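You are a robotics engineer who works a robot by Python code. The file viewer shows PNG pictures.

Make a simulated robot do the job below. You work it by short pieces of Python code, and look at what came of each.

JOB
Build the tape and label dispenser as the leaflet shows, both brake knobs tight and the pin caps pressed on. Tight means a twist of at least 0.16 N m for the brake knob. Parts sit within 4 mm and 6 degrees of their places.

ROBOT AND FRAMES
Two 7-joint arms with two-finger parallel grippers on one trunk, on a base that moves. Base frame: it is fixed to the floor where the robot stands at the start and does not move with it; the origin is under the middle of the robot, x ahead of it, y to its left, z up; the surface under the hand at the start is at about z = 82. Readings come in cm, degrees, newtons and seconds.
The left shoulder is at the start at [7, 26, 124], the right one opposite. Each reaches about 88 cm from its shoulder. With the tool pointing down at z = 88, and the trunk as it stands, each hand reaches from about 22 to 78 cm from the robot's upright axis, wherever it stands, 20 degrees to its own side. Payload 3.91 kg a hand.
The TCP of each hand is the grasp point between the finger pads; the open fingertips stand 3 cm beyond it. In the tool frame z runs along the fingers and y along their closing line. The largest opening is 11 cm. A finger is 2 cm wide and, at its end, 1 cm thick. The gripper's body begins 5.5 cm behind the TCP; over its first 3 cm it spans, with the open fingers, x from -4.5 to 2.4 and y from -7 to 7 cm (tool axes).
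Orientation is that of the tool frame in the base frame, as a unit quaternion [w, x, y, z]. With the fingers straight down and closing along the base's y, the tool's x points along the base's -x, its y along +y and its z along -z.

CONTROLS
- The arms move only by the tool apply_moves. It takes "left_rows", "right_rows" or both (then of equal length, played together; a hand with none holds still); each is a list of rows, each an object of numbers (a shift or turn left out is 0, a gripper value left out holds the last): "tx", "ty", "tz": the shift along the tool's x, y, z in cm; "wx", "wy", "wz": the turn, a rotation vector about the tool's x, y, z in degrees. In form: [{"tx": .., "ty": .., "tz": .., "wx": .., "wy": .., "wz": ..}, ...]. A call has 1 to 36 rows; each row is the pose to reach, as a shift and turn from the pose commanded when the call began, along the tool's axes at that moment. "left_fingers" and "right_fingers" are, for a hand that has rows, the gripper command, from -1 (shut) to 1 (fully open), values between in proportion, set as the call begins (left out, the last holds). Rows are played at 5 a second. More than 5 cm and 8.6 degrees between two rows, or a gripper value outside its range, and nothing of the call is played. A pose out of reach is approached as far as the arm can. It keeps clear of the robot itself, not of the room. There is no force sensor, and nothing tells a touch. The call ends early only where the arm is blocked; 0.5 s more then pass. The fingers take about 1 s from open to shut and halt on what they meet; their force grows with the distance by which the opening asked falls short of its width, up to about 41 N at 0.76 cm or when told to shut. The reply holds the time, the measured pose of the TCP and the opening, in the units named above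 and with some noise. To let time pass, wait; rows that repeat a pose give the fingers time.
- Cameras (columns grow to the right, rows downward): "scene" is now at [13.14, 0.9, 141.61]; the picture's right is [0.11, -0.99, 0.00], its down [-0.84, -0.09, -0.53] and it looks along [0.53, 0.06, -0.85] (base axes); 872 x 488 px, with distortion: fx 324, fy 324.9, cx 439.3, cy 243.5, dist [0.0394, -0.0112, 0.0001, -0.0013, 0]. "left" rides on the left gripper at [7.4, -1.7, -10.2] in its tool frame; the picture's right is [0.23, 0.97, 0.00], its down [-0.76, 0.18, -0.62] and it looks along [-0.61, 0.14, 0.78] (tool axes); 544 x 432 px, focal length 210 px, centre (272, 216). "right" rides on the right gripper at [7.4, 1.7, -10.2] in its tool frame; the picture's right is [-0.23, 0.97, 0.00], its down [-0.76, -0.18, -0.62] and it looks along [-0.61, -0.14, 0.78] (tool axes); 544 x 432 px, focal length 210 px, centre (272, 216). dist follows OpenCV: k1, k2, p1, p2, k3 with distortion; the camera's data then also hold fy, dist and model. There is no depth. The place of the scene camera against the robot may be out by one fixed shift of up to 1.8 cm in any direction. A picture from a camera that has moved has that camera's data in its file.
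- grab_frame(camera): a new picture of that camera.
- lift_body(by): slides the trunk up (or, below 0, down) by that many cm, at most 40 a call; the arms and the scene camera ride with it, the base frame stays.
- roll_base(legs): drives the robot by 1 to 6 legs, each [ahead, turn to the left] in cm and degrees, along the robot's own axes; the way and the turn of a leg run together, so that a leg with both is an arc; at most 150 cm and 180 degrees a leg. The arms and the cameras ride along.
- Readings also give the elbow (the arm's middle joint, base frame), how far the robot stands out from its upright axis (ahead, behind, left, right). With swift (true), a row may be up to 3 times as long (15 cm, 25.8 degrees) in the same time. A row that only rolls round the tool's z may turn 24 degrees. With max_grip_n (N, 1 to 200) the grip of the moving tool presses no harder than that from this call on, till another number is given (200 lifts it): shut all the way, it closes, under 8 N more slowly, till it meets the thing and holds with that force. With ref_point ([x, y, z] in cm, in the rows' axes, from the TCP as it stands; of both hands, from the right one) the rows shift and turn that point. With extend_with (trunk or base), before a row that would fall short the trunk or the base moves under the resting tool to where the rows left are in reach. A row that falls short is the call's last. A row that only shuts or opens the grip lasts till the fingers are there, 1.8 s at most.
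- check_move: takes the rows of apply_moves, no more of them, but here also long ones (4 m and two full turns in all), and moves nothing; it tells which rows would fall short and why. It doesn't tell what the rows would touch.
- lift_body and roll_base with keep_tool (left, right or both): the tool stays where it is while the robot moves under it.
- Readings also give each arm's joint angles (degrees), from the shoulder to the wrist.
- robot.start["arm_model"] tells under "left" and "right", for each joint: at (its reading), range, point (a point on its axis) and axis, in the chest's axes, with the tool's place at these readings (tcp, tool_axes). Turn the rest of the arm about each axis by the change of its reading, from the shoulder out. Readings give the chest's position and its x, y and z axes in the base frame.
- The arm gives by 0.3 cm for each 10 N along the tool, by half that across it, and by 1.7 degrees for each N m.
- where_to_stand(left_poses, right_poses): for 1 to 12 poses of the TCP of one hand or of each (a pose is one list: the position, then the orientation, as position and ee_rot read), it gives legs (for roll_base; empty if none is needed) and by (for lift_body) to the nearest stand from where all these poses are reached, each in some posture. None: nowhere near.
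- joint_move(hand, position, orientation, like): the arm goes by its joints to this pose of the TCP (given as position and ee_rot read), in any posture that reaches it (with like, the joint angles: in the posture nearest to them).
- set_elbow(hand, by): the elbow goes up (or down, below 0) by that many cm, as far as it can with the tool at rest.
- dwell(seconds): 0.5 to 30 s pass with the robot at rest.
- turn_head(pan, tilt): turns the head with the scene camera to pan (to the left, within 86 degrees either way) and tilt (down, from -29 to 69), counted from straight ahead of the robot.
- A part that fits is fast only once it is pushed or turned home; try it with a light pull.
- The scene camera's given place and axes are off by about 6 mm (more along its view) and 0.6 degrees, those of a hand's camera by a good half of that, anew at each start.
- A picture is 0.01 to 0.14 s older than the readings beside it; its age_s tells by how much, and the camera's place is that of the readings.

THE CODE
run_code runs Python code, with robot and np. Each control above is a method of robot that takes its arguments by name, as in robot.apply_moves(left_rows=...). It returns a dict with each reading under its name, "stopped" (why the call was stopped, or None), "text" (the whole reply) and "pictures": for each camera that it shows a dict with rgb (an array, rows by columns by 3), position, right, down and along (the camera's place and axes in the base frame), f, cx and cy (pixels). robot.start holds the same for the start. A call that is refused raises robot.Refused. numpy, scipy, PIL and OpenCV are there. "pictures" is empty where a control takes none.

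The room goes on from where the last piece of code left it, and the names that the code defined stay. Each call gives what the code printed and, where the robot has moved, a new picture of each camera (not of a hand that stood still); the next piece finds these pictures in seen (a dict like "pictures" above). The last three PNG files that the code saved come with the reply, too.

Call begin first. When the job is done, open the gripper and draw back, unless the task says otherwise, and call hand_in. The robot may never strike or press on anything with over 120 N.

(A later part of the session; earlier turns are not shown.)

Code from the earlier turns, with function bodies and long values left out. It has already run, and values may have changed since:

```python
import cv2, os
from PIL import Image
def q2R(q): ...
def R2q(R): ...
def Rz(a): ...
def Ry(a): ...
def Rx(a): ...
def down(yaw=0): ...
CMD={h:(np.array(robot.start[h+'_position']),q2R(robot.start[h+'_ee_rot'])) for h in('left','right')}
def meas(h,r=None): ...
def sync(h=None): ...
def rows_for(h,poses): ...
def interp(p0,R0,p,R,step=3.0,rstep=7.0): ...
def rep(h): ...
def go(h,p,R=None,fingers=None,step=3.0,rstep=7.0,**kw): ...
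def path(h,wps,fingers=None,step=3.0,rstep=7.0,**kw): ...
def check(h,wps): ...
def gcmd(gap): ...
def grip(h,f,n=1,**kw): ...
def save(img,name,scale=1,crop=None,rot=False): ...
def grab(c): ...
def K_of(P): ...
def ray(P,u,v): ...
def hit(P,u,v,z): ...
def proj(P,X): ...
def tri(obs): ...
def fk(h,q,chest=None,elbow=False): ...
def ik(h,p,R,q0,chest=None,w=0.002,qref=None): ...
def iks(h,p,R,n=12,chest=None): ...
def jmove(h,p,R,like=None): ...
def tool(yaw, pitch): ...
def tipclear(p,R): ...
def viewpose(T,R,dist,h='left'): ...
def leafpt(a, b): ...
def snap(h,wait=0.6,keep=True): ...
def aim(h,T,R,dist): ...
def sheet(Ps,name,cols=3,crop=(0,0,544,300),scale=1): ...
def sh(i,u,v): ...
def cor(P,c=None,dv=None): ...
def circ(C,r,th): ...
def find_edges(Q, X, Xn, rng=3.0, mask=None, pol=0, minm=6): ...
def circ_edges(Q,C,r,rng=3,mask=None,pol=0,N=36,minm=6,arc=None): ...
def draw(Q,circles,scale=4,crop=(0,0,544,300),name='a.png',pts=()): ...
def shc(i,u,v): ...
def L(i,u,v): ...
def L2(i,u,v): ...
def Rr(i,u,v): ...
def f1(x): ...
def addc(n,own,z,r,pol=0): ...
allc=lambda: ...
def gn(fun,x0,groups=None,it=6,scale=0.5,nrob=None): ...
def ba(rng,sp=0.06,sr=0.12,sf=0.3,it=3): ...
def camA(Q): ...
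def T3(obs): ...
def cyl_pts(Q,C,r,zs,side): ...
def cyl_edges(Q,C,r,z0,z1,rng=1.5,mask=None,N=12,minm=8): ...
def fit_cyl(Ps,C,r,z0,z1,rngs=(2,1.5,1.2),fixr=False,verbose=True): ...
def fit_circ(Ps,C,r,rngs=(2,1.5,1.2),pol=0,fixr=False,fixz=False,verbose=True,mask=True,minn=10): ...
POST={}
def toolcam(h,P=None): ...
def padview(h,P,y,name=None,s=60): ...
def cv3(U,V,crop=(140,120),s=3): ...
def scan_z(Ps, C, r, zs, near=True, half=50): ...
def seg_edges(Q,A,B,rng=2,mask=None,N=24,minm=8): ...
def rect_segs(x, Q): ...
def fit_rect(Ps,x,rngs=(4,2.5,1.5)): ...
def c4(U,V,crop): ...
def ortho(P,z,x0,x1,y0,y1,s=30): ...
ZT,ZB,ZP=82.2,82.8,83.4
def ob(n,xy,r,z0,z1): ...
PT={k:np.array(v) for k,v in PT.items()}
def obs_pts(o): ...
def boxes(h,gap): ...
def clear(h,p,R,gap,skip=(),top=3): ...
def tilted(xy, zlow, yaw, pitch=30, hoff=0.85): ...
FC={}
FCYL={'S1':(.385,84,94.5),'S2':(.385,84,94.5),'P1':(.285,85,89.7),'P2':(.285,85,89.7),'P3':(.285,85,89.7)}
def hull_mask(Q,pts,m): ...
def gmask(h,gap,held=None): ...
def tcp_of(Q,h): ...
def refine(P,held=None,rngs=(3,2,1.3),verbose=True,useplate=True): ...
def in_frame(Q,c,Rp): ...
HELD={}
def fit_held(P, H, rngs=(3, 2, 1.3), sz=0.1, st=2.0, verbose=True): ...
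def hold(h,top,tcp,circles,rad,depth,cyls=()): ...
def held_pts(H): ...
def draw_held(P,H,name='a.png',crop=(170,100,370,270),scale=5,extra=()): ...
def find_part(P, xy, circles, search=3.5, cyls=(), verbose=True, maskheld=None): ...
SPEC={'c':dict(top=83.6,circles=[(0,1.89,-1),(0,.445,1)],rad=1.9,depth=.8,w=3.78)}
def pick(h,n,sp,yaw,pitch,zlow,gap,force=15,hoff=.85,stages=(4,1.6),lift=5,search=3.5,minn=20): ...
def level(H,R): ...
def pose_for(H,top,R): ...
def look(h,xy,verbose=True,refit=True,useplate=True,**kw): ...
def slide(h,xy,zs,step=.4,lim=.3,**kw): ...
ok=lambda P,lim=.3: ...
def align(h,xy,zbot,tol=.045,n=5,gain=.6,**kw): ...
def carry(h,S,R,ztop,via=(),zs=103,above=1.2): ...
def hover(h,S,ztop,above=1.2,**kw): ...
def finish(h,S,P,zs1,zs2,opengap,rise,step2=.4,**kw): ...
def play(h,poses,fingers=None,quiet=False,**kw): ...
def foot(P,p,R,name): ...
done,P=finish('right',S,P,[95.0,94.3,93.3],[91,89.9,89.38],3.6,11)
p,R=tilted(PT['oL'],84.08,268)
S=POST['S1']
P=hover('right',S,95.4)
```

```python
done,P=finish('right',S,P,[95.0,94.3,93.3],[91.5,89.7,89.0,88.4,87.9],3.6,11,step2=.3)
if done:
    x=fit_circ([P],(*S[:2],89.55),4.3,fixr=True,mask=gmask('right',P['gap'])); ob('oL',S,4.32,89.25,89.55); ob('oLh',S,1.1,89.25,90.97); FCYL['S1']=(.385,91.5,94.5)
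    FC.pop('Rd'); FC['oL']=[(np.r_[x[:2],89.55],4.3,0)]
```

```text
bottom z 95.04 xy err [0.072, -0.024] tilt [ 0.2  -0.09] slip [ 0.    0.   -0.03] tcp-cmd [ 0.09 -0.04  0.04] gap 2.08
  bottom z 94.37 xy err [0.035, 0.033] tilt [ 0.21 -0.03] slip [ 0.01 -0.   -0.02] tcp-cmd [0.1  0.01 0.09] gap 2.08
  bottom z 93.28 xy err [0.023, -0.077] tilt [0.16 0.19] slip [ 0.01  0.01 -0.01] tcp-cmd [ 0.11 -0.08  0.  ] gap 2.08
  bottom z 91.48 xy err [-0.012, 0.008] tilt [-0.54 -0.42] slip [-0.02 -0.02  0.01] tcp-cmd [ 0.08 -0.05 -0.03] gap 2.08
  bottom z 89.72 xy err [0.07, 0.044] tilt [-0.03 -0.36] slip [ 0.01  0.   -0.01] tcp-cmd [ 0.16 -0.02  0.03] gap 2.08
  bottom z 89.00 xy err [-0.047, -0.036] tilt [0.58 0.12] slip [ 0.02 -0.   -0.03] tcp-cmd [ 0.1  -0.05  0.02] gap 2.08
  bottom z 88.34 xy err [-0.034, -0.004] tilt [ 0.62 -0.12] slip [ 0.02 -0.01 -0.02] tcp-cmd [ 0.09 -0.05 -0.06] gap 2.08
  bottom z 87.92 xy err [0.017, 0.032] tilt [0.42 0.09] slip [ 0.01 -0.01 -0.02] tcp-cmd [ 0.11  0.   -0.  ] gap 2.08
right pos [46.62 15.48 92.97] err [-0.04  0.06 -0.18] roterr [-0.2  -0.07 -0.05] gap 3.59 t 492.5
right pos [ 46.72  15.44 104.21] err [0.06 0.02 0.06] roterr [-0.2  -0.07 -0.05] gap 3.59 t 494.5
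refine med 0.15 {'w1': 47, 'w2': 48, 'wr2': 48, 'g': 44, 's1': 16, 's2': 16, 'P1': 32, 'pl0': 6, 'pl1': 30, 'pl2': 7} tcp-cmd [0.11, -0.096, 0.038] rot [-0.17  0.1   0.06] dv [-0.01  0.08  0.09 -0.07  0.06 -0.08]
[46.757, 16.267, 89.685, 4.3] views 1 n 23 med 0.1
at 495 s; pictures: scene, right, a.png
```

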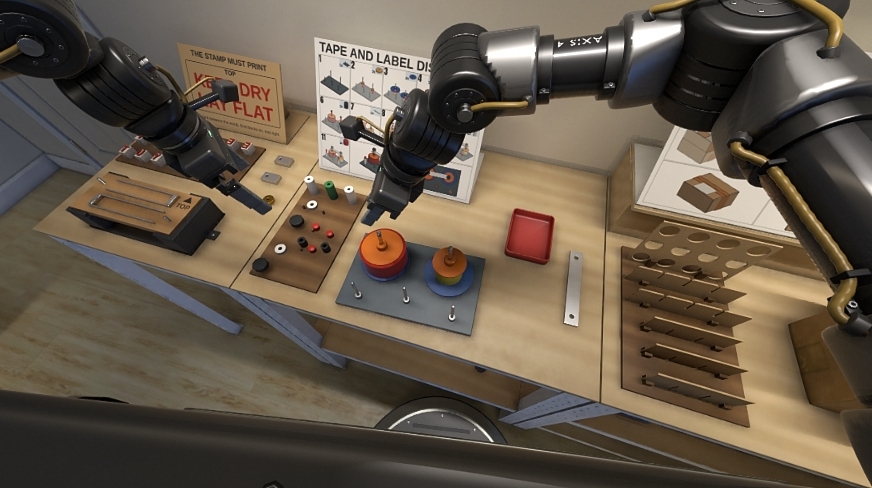

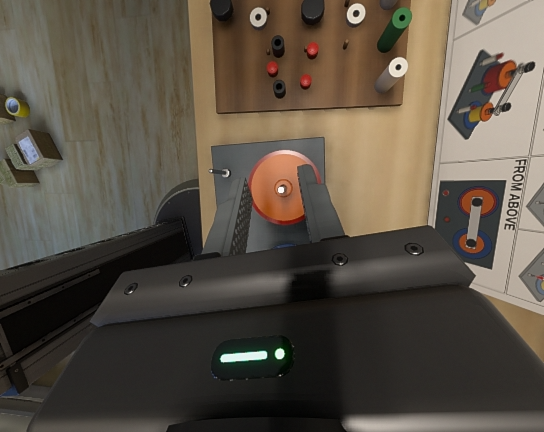

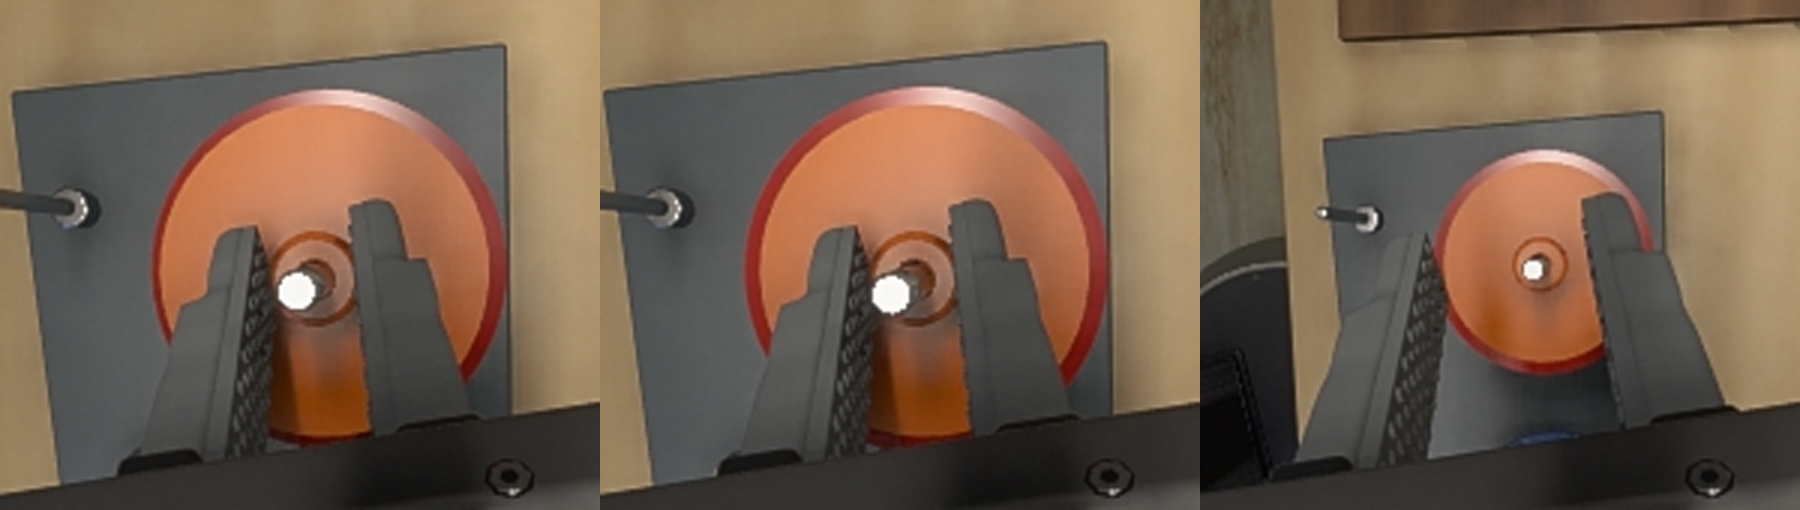

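```python
path('right',[(np.array([52,2,106.]),tool(265,35)),(np.array([50,-6,100.]),tool(262,55))],fingers=1,step=2.5)
Pa=snap('right',keep=False); refine(Pa)
path('right',[(np.array([56,-2,101.]),tool(300,45))],step=2.5)
Pb=snap('right',keep=False); refine(Pb)
path('right',[(np.array([52,-12,104.]),tool(250,30)),(np.array([48,-24,104.]),tool(215,15))],step=2.5)
for n,r in(('S1',4.3),('S2',3.495)):
    print(n,scan_z([Pa,Pb],POST[n],1.08,np.arange(89,91.6,.04)),scan_z([Pa,Pb],POST[n],r,np.arange(88.5,90.5,.04),near=False,half=40))
    fit_circ([Pa,Pb],(*POST[n][:2],91),.48,pol=1,fixr=True)
Image.fromarray(np.vstack([draw(cor(PP),[((*POST[n][:2],89.58),r) for n,r in(('S1',4.3),('S2',3.495))],3.5,(110,30,440,240),None) for PP in(Pa,Pb)])).save('a.png')
```

```text
right pos [ 50.04  -6.04 100.09] err [ 0.04 -0.04  0.09] roterr [-0.12  0.06  0.17] gap 10.95 t 497.9
refine med 0.21 {'w1': 48, 'w2': 48, 'wr2': 48, 's1': 14, 's2': 16, 'b2': 20, 'oS': 25, 'oL': 30, 'S1': 20, 'S2': 30, 'P1': 29, 'P2': 31, 'pl0': 26, 'pl1': 8, 'pl2': 16} tcp-cmd [0.122, -0.109, -0.016] rot [-0.14  0.13  0.2 ] dv [ 0.07 -0.01  0.02  0.06 -0.02 -0.06]
right pos [ 56.06  -1.86 101.01] err [0.06 0.14 0.01] roterr [-0.13 -0.02  0.18] gap 10.95 t 500.6
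refine med 0.17 {'wr2': 48, 's2': 10, 'b2': 17, 'oS': 29, 'oL': 29, 'S1': 31, 'S2': 32, 'P1': 31, 'P2': 32, 'P3': 31, 'pl0': 26, 'pl1': 11, 'pl2': 25, 'pl3': 18} tcp-cmd [0.177, 0.056, 0.06] rot [-0.11  0.15  0.21] dv [-0.03 -0.01  0.07  0.    0.03 -0.17]
right pos [ 47.92 -23.87 103.94] err [-0.08  0.13 -0.06] roterr [-0.23 -0.13 -0.06] gap 10.95 t 505.2
S1 (2, [(89.6, 15.8), (90.84, 14.6), (91.2, 5.9)]) (2, [(89.66, 14.3)])
[46.745, 16.325, 91.037, 0.48] views 2 n 59 med 0.11
S2 (2, [(89.52, 10.6), (90.8, 9.9)]) (2, [(89.62, 10.7)])
[44.758, 1.982, 91.014, 0.48] views 2 n 58 med 0.09
at 505 s; pictures: scene, right, a.png
```

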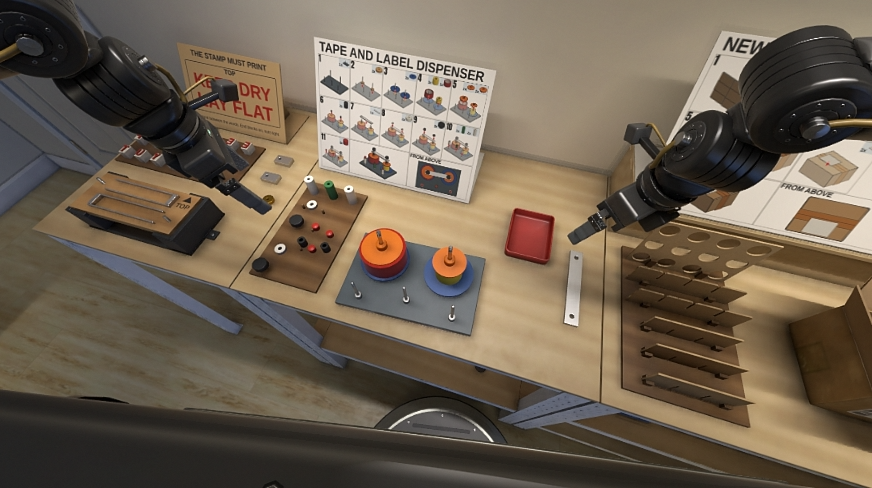

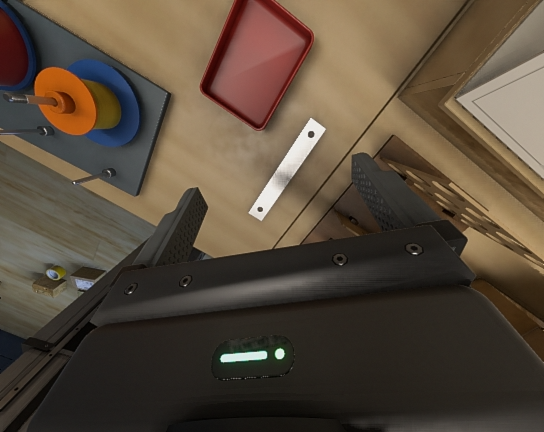

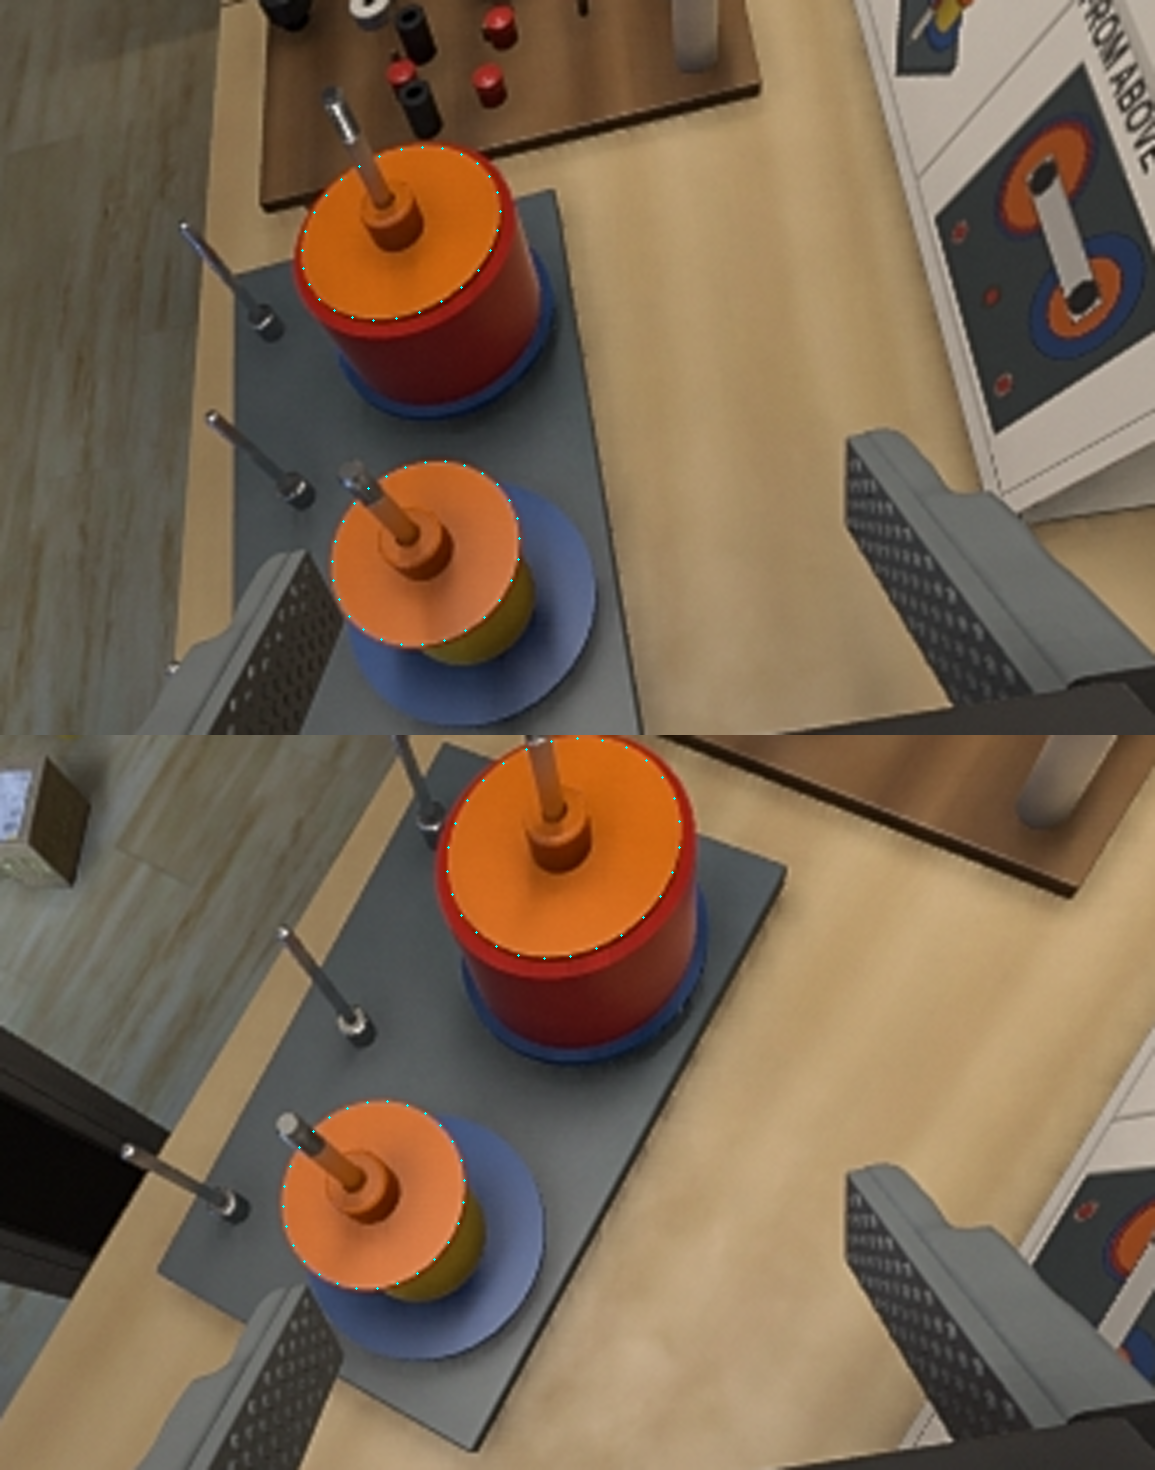

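```python
FC['oL']=[(np.r_[46.755,16.30,89.62],4.3,0)]; FC['oS']=[(np.r_[44.762,1.975,89.6],3.495,0)]
for n in('s2','s1'):
    for yaw in range(50,251,20):
        p,R=tilted(PT[n],83.35,yaw); q,e=ik('left',p,R,[80,40,-100,100,-50,-10,np.clip(yaw-210,-160,160)]); print(n,yaw,q.round(0),round(e,2),clear('left',p,R,3.0,skip=[n],top=2))
for n in('S1','S2'):
    for yaw in(70,90,110,130,150):
        p,R=tilted(POST[n],91.5,yaw); q,e=ik('left',p,R,[80,20,-100,100,-50,-10,yaw-200]); print(n,yaw,q.round(0),round(e,2),clear('left',p,R,3.0,skip=[n],top=3))
```

```text
s2 50 [  88.   35. -136.   78.  -40.   37. -172.] 0.0 [(0.51, 'r3', 'tip'), (1.12, 'r2', 'tip')]
s2 70 [  80.   46. -116.   83.  -46.   25. -160.] 0.0 [(0.53, 'r2', 'tip'), (1.09, 'r3', 'tip')]
s2 90 [  70.   54. -101.   91.  -46.   13. -144.] 0.0 [(0.52, 'r2', 'tip'), (1.61, 'r3', 'tip')]
s2 110 [  59.   59.  -87.   99.  -44.   -1. -128.] 0.0 [(0.37, 'r2', 'tip'), (1.54, 'r3', 'tip')]
s2 130 [  49.   60.  -77.  107.  -42.  -16. -111.] 0.0 [(0.33, 'r2', 'tip'), (1.03, 'r3', 'tip')]
s2 150 [ 44.  59. -72. 112. -42. -33. -93.] 0.0 [(0.42, 'r3', 'tip'), (1.01, 'r2', 'tip')]
s2 170 [ 46.  56. -75. 116. -46. -48. -68.] 0.0 [(-0.16, 'r3', 'tip'), (1.61, 'r2', 'tip')]
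s2 190 [ 64.  48. -98. 116. -59. -56. -24.] 0.0 [(-0.32, 'r3', 'tip'), (1.85, 's1', 'tip')]
s2 210 [  82.   31. -125.  113.  -69.  -49.   26.] 0.0 [(-0.23, 'r3', 'tip'), (-0.15, 'Rd', 'body')]
s2 230 [  87.   19. -134.  108.  -72.  -35.   54.] 0.0 [(-0.22, 'Rd', 'body'), (-0.05, 'oL', 'body')]
s2 250 [  88.   14. -136.  101.  -72.  -21.   71.] 0.0 [(0.27, 'r2', 'tip'), (0.46, 'r3', 'tip')]
s1 50 [  91.   35. -147.   73.  -31.   45. -172.] 0.42 [(0.59, 'peg4', 'tip'), (0.82, 'r3', 'tip')]
s1 70 [  83.   47. -123.   76.  -44.   33. -166.] 0.0 [(0.32, 'peg4', 'tip'), (0.95, 'r3', 'tip')]
s1 90 [  74.   56. -106.   84.  -45.   20. -150.] 0.0 [(0.16, 'peg4', 'tip'), (0.37, 'r3', 'tip')]
s1 110 [  62.   62.  -90.   93.  -43.    7. -134.] 0.0 [(0.02, 'r3', 'tip'), (0.28, 'peg4', 'tip')]
s1 130 [  50.   65.  -78.  101.  -40.   -8. -117.] 0.0 [(-0.31, 'r3', 'tip'), (0.74, 'peg4', 'tip')]
s1 150 [ 42.  64. -69. 107. -39. -24. -99.] 0.0 [(-0.54, 'r3', 'tip'), (1.21, 'peg4', 'tip')]
s1 170 [ 41.  62. -68. 112. -42. -40. -77.] 0.0 [(-0.33, 'r3', 'tip'), (1.55, 'w2', 'tip')]
s1 190 [ 52.  57. -82. 113. -52. -52. -45.] 0.0 [(0.27, 'r3', 'tip'), (1.21, 'w2', 'tip')]
s1 210 [  74.   45. -111.  111.  -65.  -51.    4.] 0.0 [(0.85, 'r3', 'tip'), (0.96, 'peg4', 'tip')]
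s1 230 [  85.   31. -128.  106.  -71.  -40.   41.] 0.0 [(0.5, 'peg4', 'tip'), (1.12, 'w2', 'tip')]
s1 250 [  88.   24. -134.   99.  -72.  -26.   61.] 0.0 [(0.15, 'peg4', 'tip'), (1.04, 'peg3', 'tip')]
S1 70 [  84.   39. -105.  102.  -52.   14. -137.] 0.0 [(0.68, 'oLh', 'tip'), (1.95, 'oL', 'tip'), (2.23, 'Rd', 'tip')]
S1 90 [  77.   44.  -97.  110.  -51.   -0. -119.] 0.0 [(0.7, 'oLh', 'tip'), (1.95, 'oL', 'tip'), (2.23, 'Rd', 'tip')]
S1 110 [ 72.  47. -92. 118. -51. -15. -99.] 0.0 [(0.68, 'oLh', 'tip'), (1.95, 'oL', 'tip'), (2.23, 'Rd', 'tip')]
S1 130 [ 72.  45. -93. 123. -53. -30. -76.] 0.0 [(0.67, 'oLh', 'tip'), (1.95, 'oL', 'tip'), (2.23, 'Rd', 'tip')]
S1 150 [  80.   38. -104.  127.  -57.  -43.  -43.] 0.0 [(0.68, 'oLh', 'tip'), (1.95, 'oL', 'tip'), (2.23, 'Rd', 'tip')]
S2 70 [  82.   21. -103.  101.  -50.    5. -122.] 0.0 [(0.7, 'oSh', 'tip'), (1.95, 'oS', 'tip'), (2.25, 'Y', 'tip')]
S2 90 [  77.   25.  -98.  109.  -51.  -10. -103.] 0.0 [(0.71, 'oSh', 'tip'), (1.95, 'oS', 'tip'), (2.25, 'Y', 'tip')]
S2 110 [ 76.  24. -98. 116. -52. -25. -80.] 0.0 [(0.7, 'oSh', 'tip'), (1.95, 'oS', 'tip'), (2.25, 'Y', 'tip')]
S2 130 [  80.   19. -104.  120.  -56.  -38.  -51.] 0.0 [(0.69, 'oSh', 'tip'), (1.95, 'oS', 'tip'), (2.25, 'Y', 'tip')]
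S2 150 [  89.    7. -116.  121.  -62.  -43.  -11.] 0.0 [(0.69, 'oSh', 'tip'), (1.95, 'oS', 'tip'), (2.25, 'Y', 'tip')]
at 505 s; pictures: none, as the robot has not moved
```

```python
SPEC['s']=dict(top=84.8,circles=[(0,.9,0),(0,.47,1)],rad=.95,depth=2.0,w=1.7)
p,R=tilted(PT['s2'],83.55,85)
wps=[(p+[0,0,8],R)]; check('left',wps+[(p,R)])
path('left',wps,fingers=gcmd(2.9),step=2.5)
P=pick('left','s2',SPEC['s'],85,30,83.55,2.9,force=15,lift=6,stages=(4,1.8),search=1.5)
```

```text
every row is in reach
left pos [48.54 31.36 94.73] err [0.01 0.04 0.08] roterr [0.06 0.09 0.02] gap 6.87 t 507.0
part at [48.478, 30.448] n 72 med 0.33
 h 4 off [ 0.1   0.09 -0.04] moved [ 0.02 -0.02]
part at [48.428, 30.438] n 72 med 0.33
 h 1.8 off [ 0.02  0.05 -0.06] moved [-0.05 -0.01]
part at [48.522, 30.463] n 68 med 0.42
 h 0 off [ 0.1   0.09 -0.03] moved [0.09 0.03]
left pos [48.48 31.31 86.58] err [-0.01  0.08 -0.13] roterr [-0.12  0.08 -0.06] gap 1.72 t 513.8
gap 1.72
gap 1.72
held: med 0.50 [23, 19] shift [0.047, -0.01, -0.042] tilt [-0.13 -0.05] c [-0.214, -0.048, 2.099]
at 517 s; pictures: scene, left, a.png
```

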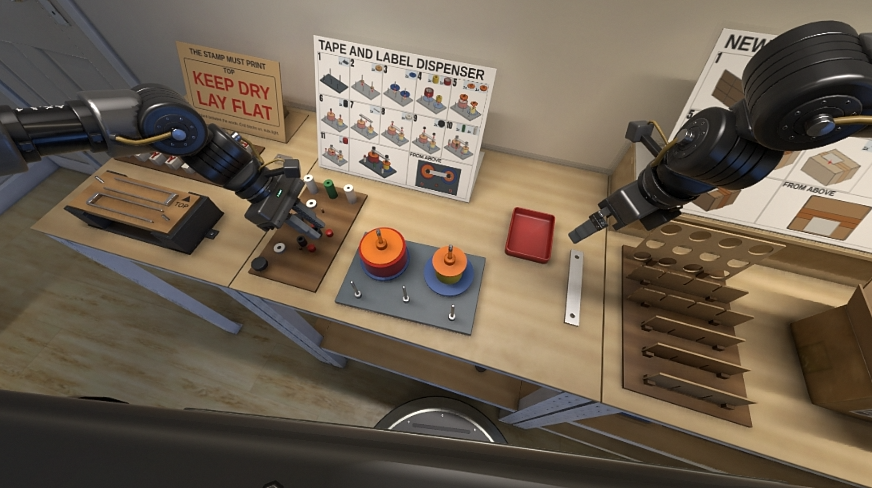

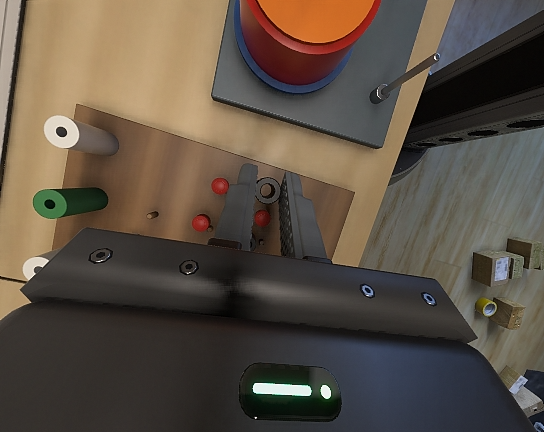

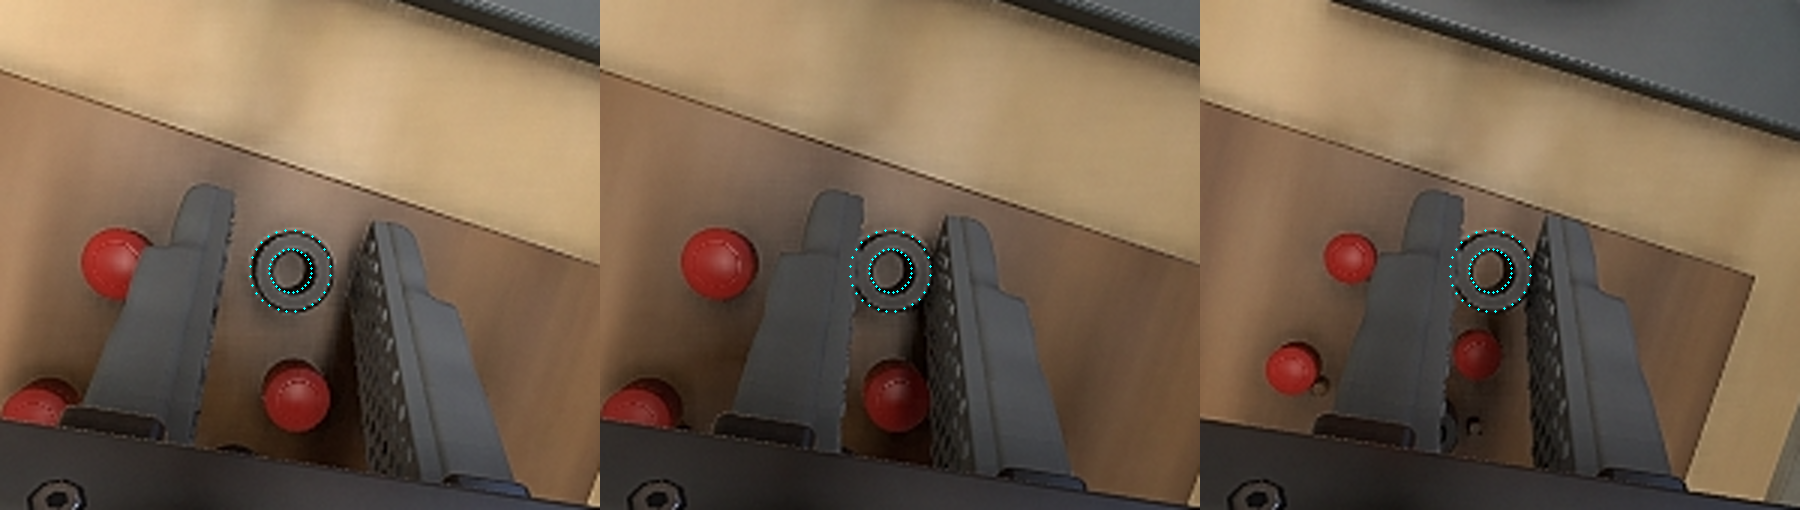

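```python
def radii(P,H,cs,rng=1.6):
    Q=in_frame(toolcam(P['hand'],P),H['c'],H['R']); out=[]
    for z,r,pol in cs:
        x=np.array([0,0,r])
        for k in range(2):
            e=circ_edges(Q,(x[0],x[1],z),x[2],rng,gmask(P['hand'],P['gap']) if r>.6 else None,pol,N=48,minm=5)
            if len(e)<6: break
            x,res,_=gn(lambda x:((proj(Q,circ((x[0],x[1],z),x[2],e[:,0]))-e[:,1:3])*e[:,3:5]).sum(1),x,it=5,scale=.3)
        if len(e)>=6: print(z,pol,x.round(3).tolist(),len(e),np.median(np.abs(res)).round(2)); out.append(x)
    return out
H=HELD['left']; o=radii(P,H,[(0,.49,1),(0,.8,-1),(-.1,.9,1),(-2,.45,-1)])
draw_held(P,dict(H,circles=[(0,.49,1),(0,.8,-1),(-2,.45,-1)]),crop=(240,162,296,218),scale=14);
```

```text
0 1 [-0.039, 0.028, 0.519] 48 0.12
0 -1 [-0.047, 0.033, 0.827] 19 0.16
-0.1 1 [-0.069, 0.045, 0.928] 17 0.16
-2 -1 [-0.094, 0.046, 0.437] 36 0.23
at 517 s; pictures: a.png
```

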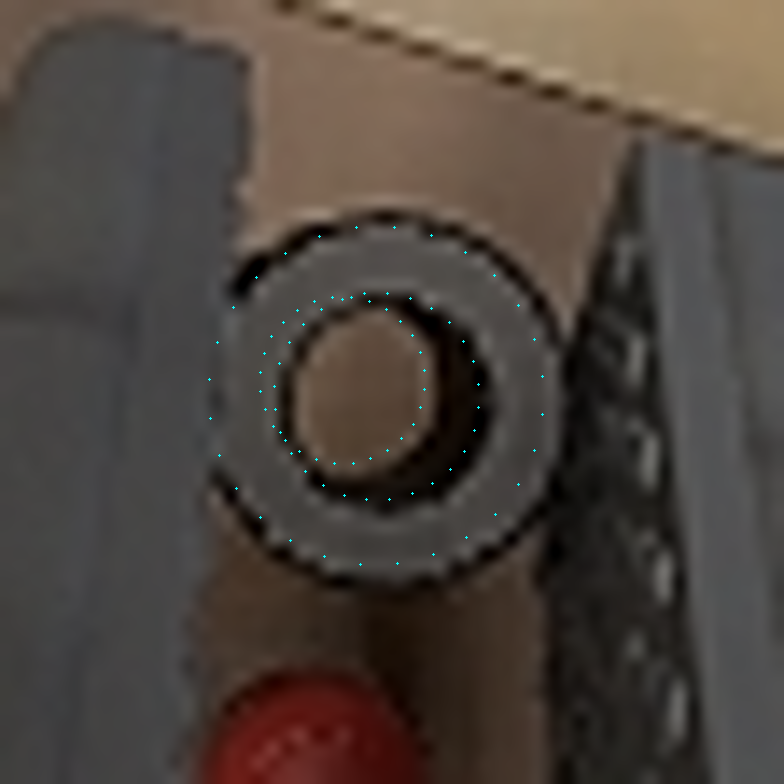

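```python
SPEC['s']['circles']=[(0,.515,1),(0,.825,-1)]
H=dict(H,circles=SPEC['s']['circles'],c=H['c']+H['R']@[-.043,.03,0],R=tilted(PT['s2'],83.55,85)[1].T.copy()); H=fit_held(P,H,rngs=(1.3,1.2),st=.3); HELD['left']=H
S=POST['S2']
carry('left',S,tool(90,30),95.4,zs=103)
P=hover('left',S,95.4,st=.3,rngs=(1.5,1.2))
```

```text
held: med 0.17 [23, 23] shift [0.002, -0.0, 0.013] tilt [0. 0.] c [-0.23, -0.004, 2.075]
left pos [ 44.84   2.88 100.42] err [ 0.05  0.04 -0.09] roterr [-0.25  0.06 -0.1 ] gap 1.72 t 521.4
[84.7, 25.3, -96.6, 113.9, -53.4, -6.0, -95.6]
  bottom z 96.50 xy err [0.109, 0.088] tilt [-0.04  0.14] slip [ 0.   -0.    0.01] tcp-cmd [ 0.11  0.1  -0.11] gap 1.72
  bottom z 96.59 xy err [0.019, 0.062] tilt [-0.09  0.11] slip [ 0.   -0.    0.01] tcp-cmd [ 0.08  0.13 -0.08] gap 1.72
  bottom z 95.79 xy err [0.003, 0.063] tilt [0.04 0.16] slip [-0.   -0.    0.01] tcp-cmd [ 0.08  0.13 -0.03] gap 1.72
  bottom z 95.83 xy err [0.015, -0.032] tilt [-0.06  0.1 ] slip [-0.01 -0.    0.  ] tcp-cmd [0.09 0.07 0.04] gap 1.72
at 526 s; pictures: scene, left, a.png
```

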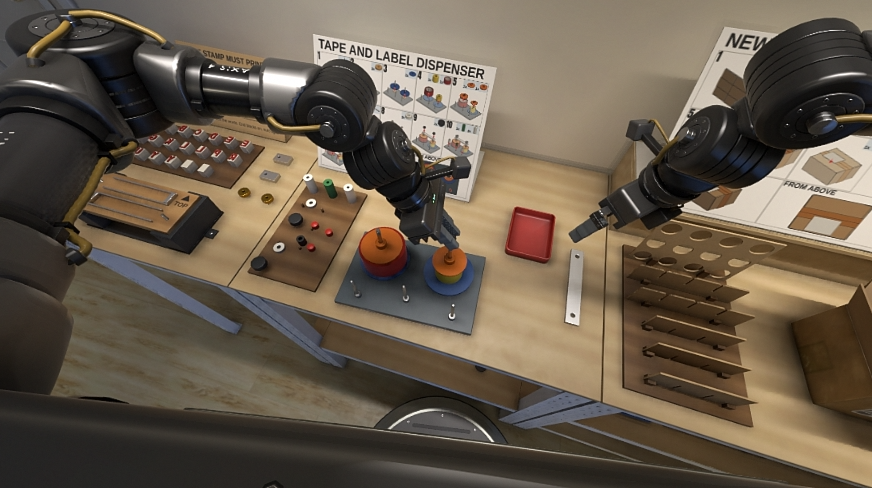

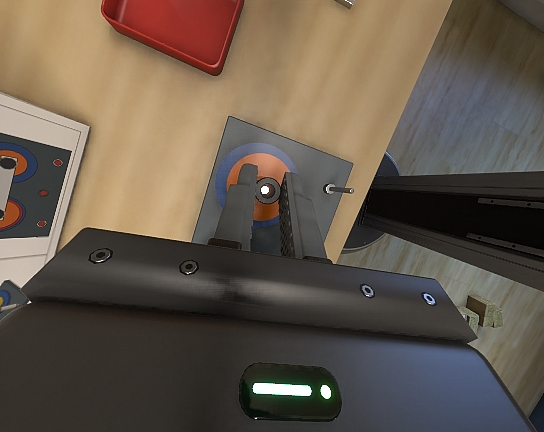

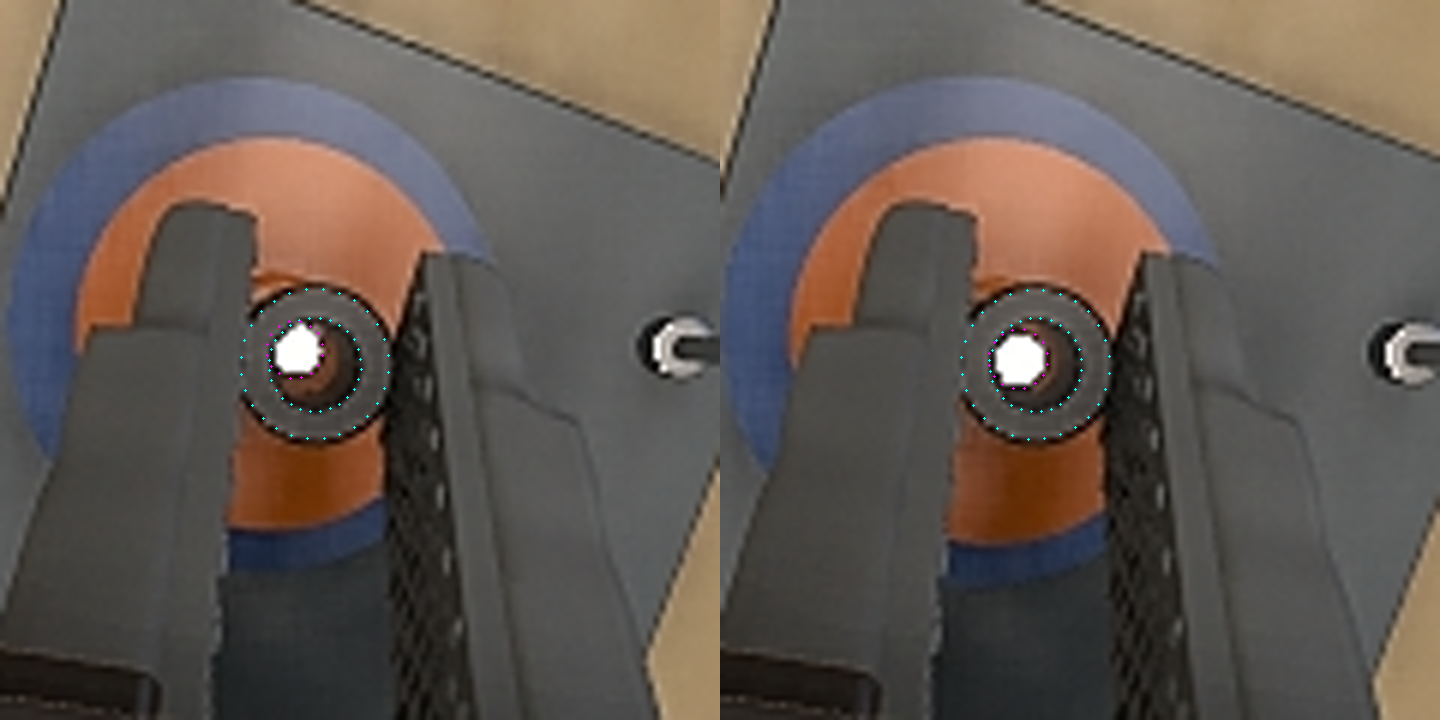

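```python
done,P=finish('left',S,P,[95.0,94.3,93.3],[92,91.15],3.0,8,st=.3,rngs=(1.5,1.2))
if done:
    ob('s2',S,.9,91,93.03); FCYL.pop('S2')
    for yaw in(65,70,75,200,210):
        p,R=tilted(PT['s1'],83.6,yaw); print(yaw,clear('left',p,R,2.8,skip=['s1']))
    p,R=tilted(PT['s1'],83.6,72); check('left',[(np.r_[48,20,103],tool(80,30)),(np.r_[p[:2],100],R),(p,R)])
```

```text
bottom z 94.96 xy err [-0.028, 0.008] tilt [-0.05  0.17] slip [-0.01 -0.    0.  ] tcp-cmd [ 0.06  0.09 -0.02] gap 1.72
  bottom z 94.33 xy err [0.005, 0.082] tilt [0.01 0.17] slip [-0.01  0.   -0.  ] tcp-cmd [0.08 0.17 0.02] gap 1.72
  bottom z 93.30 xy err [-0.009, -0.019] tilt [-0.01  0.21] slip [-0.01  0.   -0.  ] tcp-cmd [0.07 0.12 0.01] gap 1.72
  bottom z 91.98 xy err [0.014, -0.042] tilt [-0.07  0.12] slip [-0.    0.    0.01] tcp-cmd [ 0.07  0.08 -0.02] gap 1.72
  bottom z 91.12 xy err [-0.04, 0.032] tilt [-0.02  0.22] slip [-0.01  0.    0.  ] tcp-cmd [ 0.04  0.13 -0.03] gap 1.72
left pos [44.72  2.8  95.1 ] err [-0.    0.05  0.04] roterr [-0.25  0.06 -0.1 ] gap 3.01 t 535.1
left pos [ 44.77   2.71 103.2 ] err [ 0.05 -0.04  0.14] roterr [-0.25  0.06 -0.1 ] gap 3.01 t 536.7
refine med 0.14 {'b2': 15, 'oS': 15, 'P3': 28, 'pl0': 8, 'pl2': 5, 'pl3': 30} tcp-cmd [0.075, 0.079, 0.074] rot [-0.16 -0.05 -0.26] dv [ 0.04  0.01 -0.02  0.    0.01 -0.05]
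65 [(0.61, 'peg4', 'tip'), (1.15, 'r3', 'tip'), (1.17, 'peg3', 'tip')]
70 [(0.54, 'peg4', 'tip'), (1.0, 'r3', 'tip'), (1.13, 'peg3', 'tip')]
75 [(0.47, 'peg4', 'tip'), (0.85, 'r3', 'tip'), (1.14, 'peg3', 'tip')]
200 [(0.71, 'r3', 'tip'), (1.26, 'peg4', 'tip'), (1.34, 'w2', 'tip')]
210 [(0.97, 'r3', 'tip'), (1.05, 'peg4', 'tip'), (1.35, 'w2', 'tip')]
every row is in reach
at 537 s; pictures: scene, left, a.png
```

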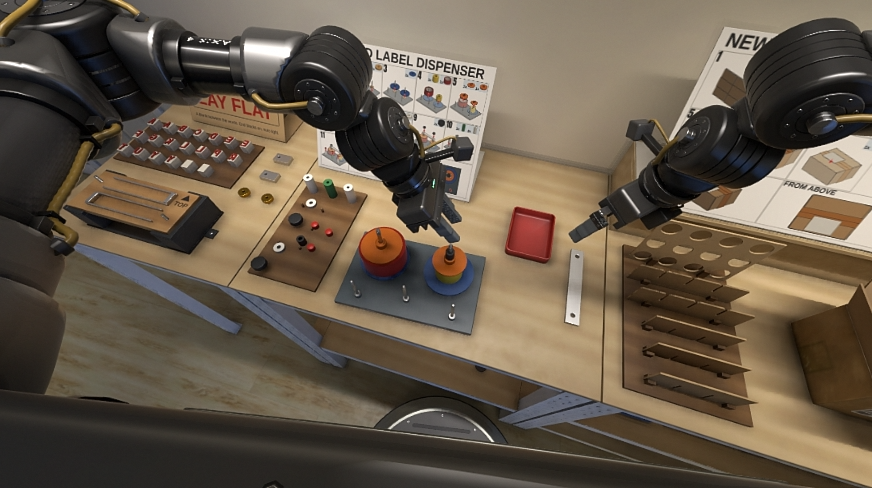

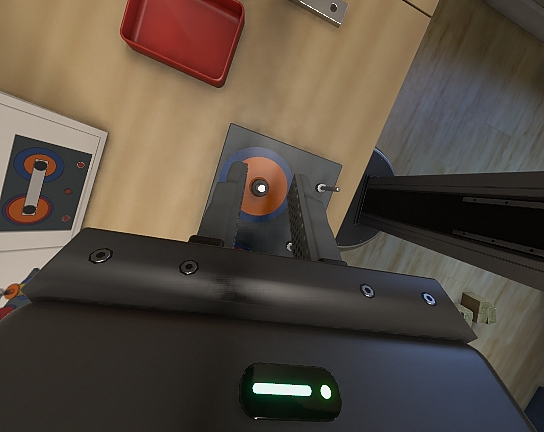

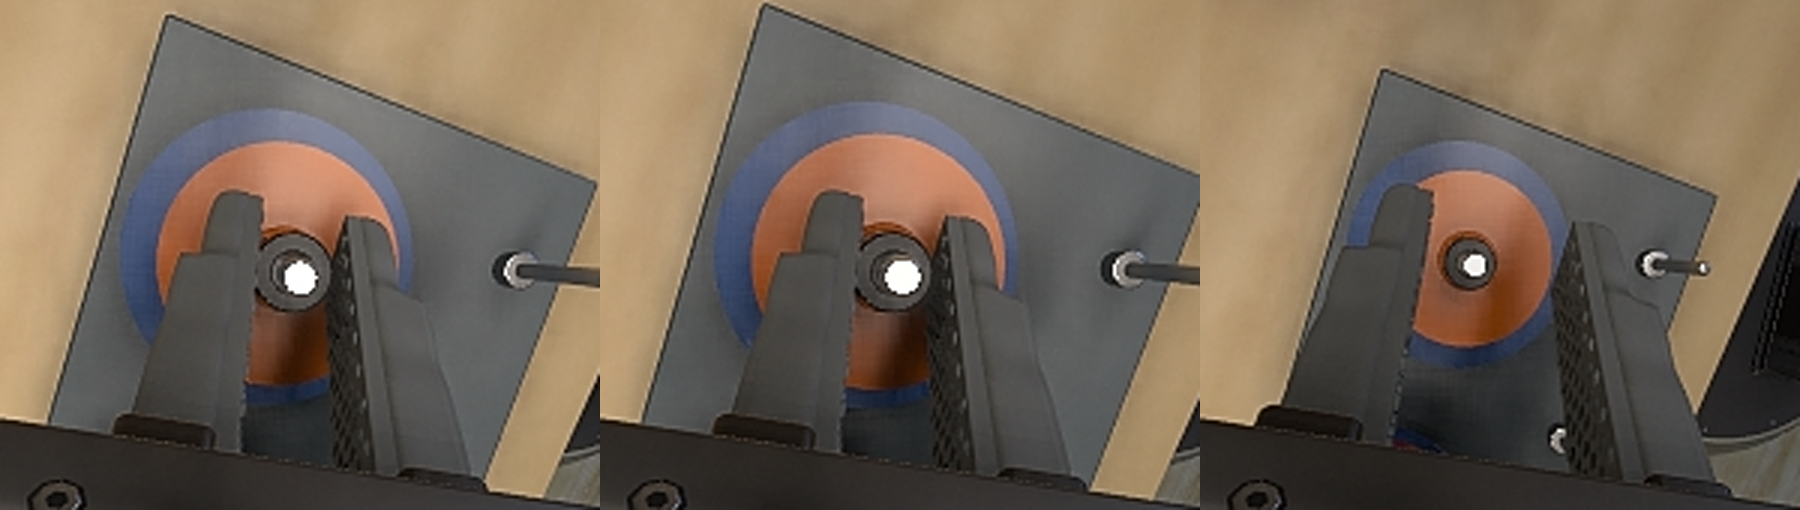

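```python
FC.pop('s2',None)
p,R=tilted(PT['s1'],83.6,72)
path('left',[(np.r_[48,20,103],tool(80,30)),(np.r_[p[:2],100],R),(p+[0,0,7],R)],step=2.5)
P=pick('left','s1',SPEC['s'],72,30,83.6,2.9,force=15,lift=6,stages=(4,1.8),search=1.5)
if P is not None:
    os.replace('a.png','b.png')
    H=dict(HELD['left'],R=R.T.copy()); HELD['left']=fit_held(P,H,rngs=(1.3,1.2),st=.3); S=POST['S1']
    carry('left',S,tool(90,30),95.4,zs=103)
    P=hover('left',S,95.4,st=.3,rngs=(1.5,1.2))
```

```text
left pos [49.59 37.02 93.67] err [ 0.01  0.17 -0.03] roterr [-0.06 -0.12 -0.08] gap 3.01 t 541.4
part at [49.342, 36.061] n 72 med 0.19
 h 4 off [ 0.03  0.05 -0.05] moved [0.02 0.02]
part at [49.345, 36.059] n 72 med 0.14
 h 1.8 off [ 0.09  0.05 -0.08] moved [ 0. -0.]
part at [49.236, 36.11] n 72 med 0.15
 h 0 off [-0.02  0.09  0.02] moved [-0.11  0.05]
left pos [49.45 36.84 86.72] err [-0.07  0.03 -0.06] roterr [-0.12  0.01  0.06] gap 1.72 t 548.3
gap 1.72
gap 1.72
held: med 0.16 [23, 24] shift [0.011, 0.027, -0.002] tilt [0.15 0.03] c [-0.301, -0.002, 2.139]
held: med 0.15 [23, 24] shift [-0.0, 0.0, -0.002] tilt [0. 0.] c [-0.302, -0.002, 2.14]
left pos [ 46.77  17.2  100.54] err [ 0.03  0.14 -0.06] roterr [ 0.    0.23 -0.4 ] gap 1.72 t 555.0
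[87.4, 45.3, -99.0, 115.0, -53.0, 5.0, -111.2]
  bottom z 96.51 xy err [0.097, 0.174] tilt [ 0.17 -0.08] slip [-0.  0. -0.] tcp-cmd [ 0.12  0.17 -0.09] gap 1.72
  bottom z 96.61 xy err [0.034, -0.074] tilt [ 0.22 -0.11] slip [-0.  0.  0.] tcp-cmd [ 0.11  0.09 -0.04] gap 1.72
  bottom z 95.70 xy err [0.057, -0.08] tilt [ 0.18 -0.06] slip [-0.  0.  0.] tcp-cmd [ 0.13  0.09 -0.11] gap 1.72
  bottom z 95.77 xy err [-0.045, 0.006] tilt [ 0.15 -0.07] slip [-0.  0.  0.] tcp-cmd [ 0.06  0.12 -0.07] gap 1.72
at 559 s; pictures: scene, left, b.png, a.png
```

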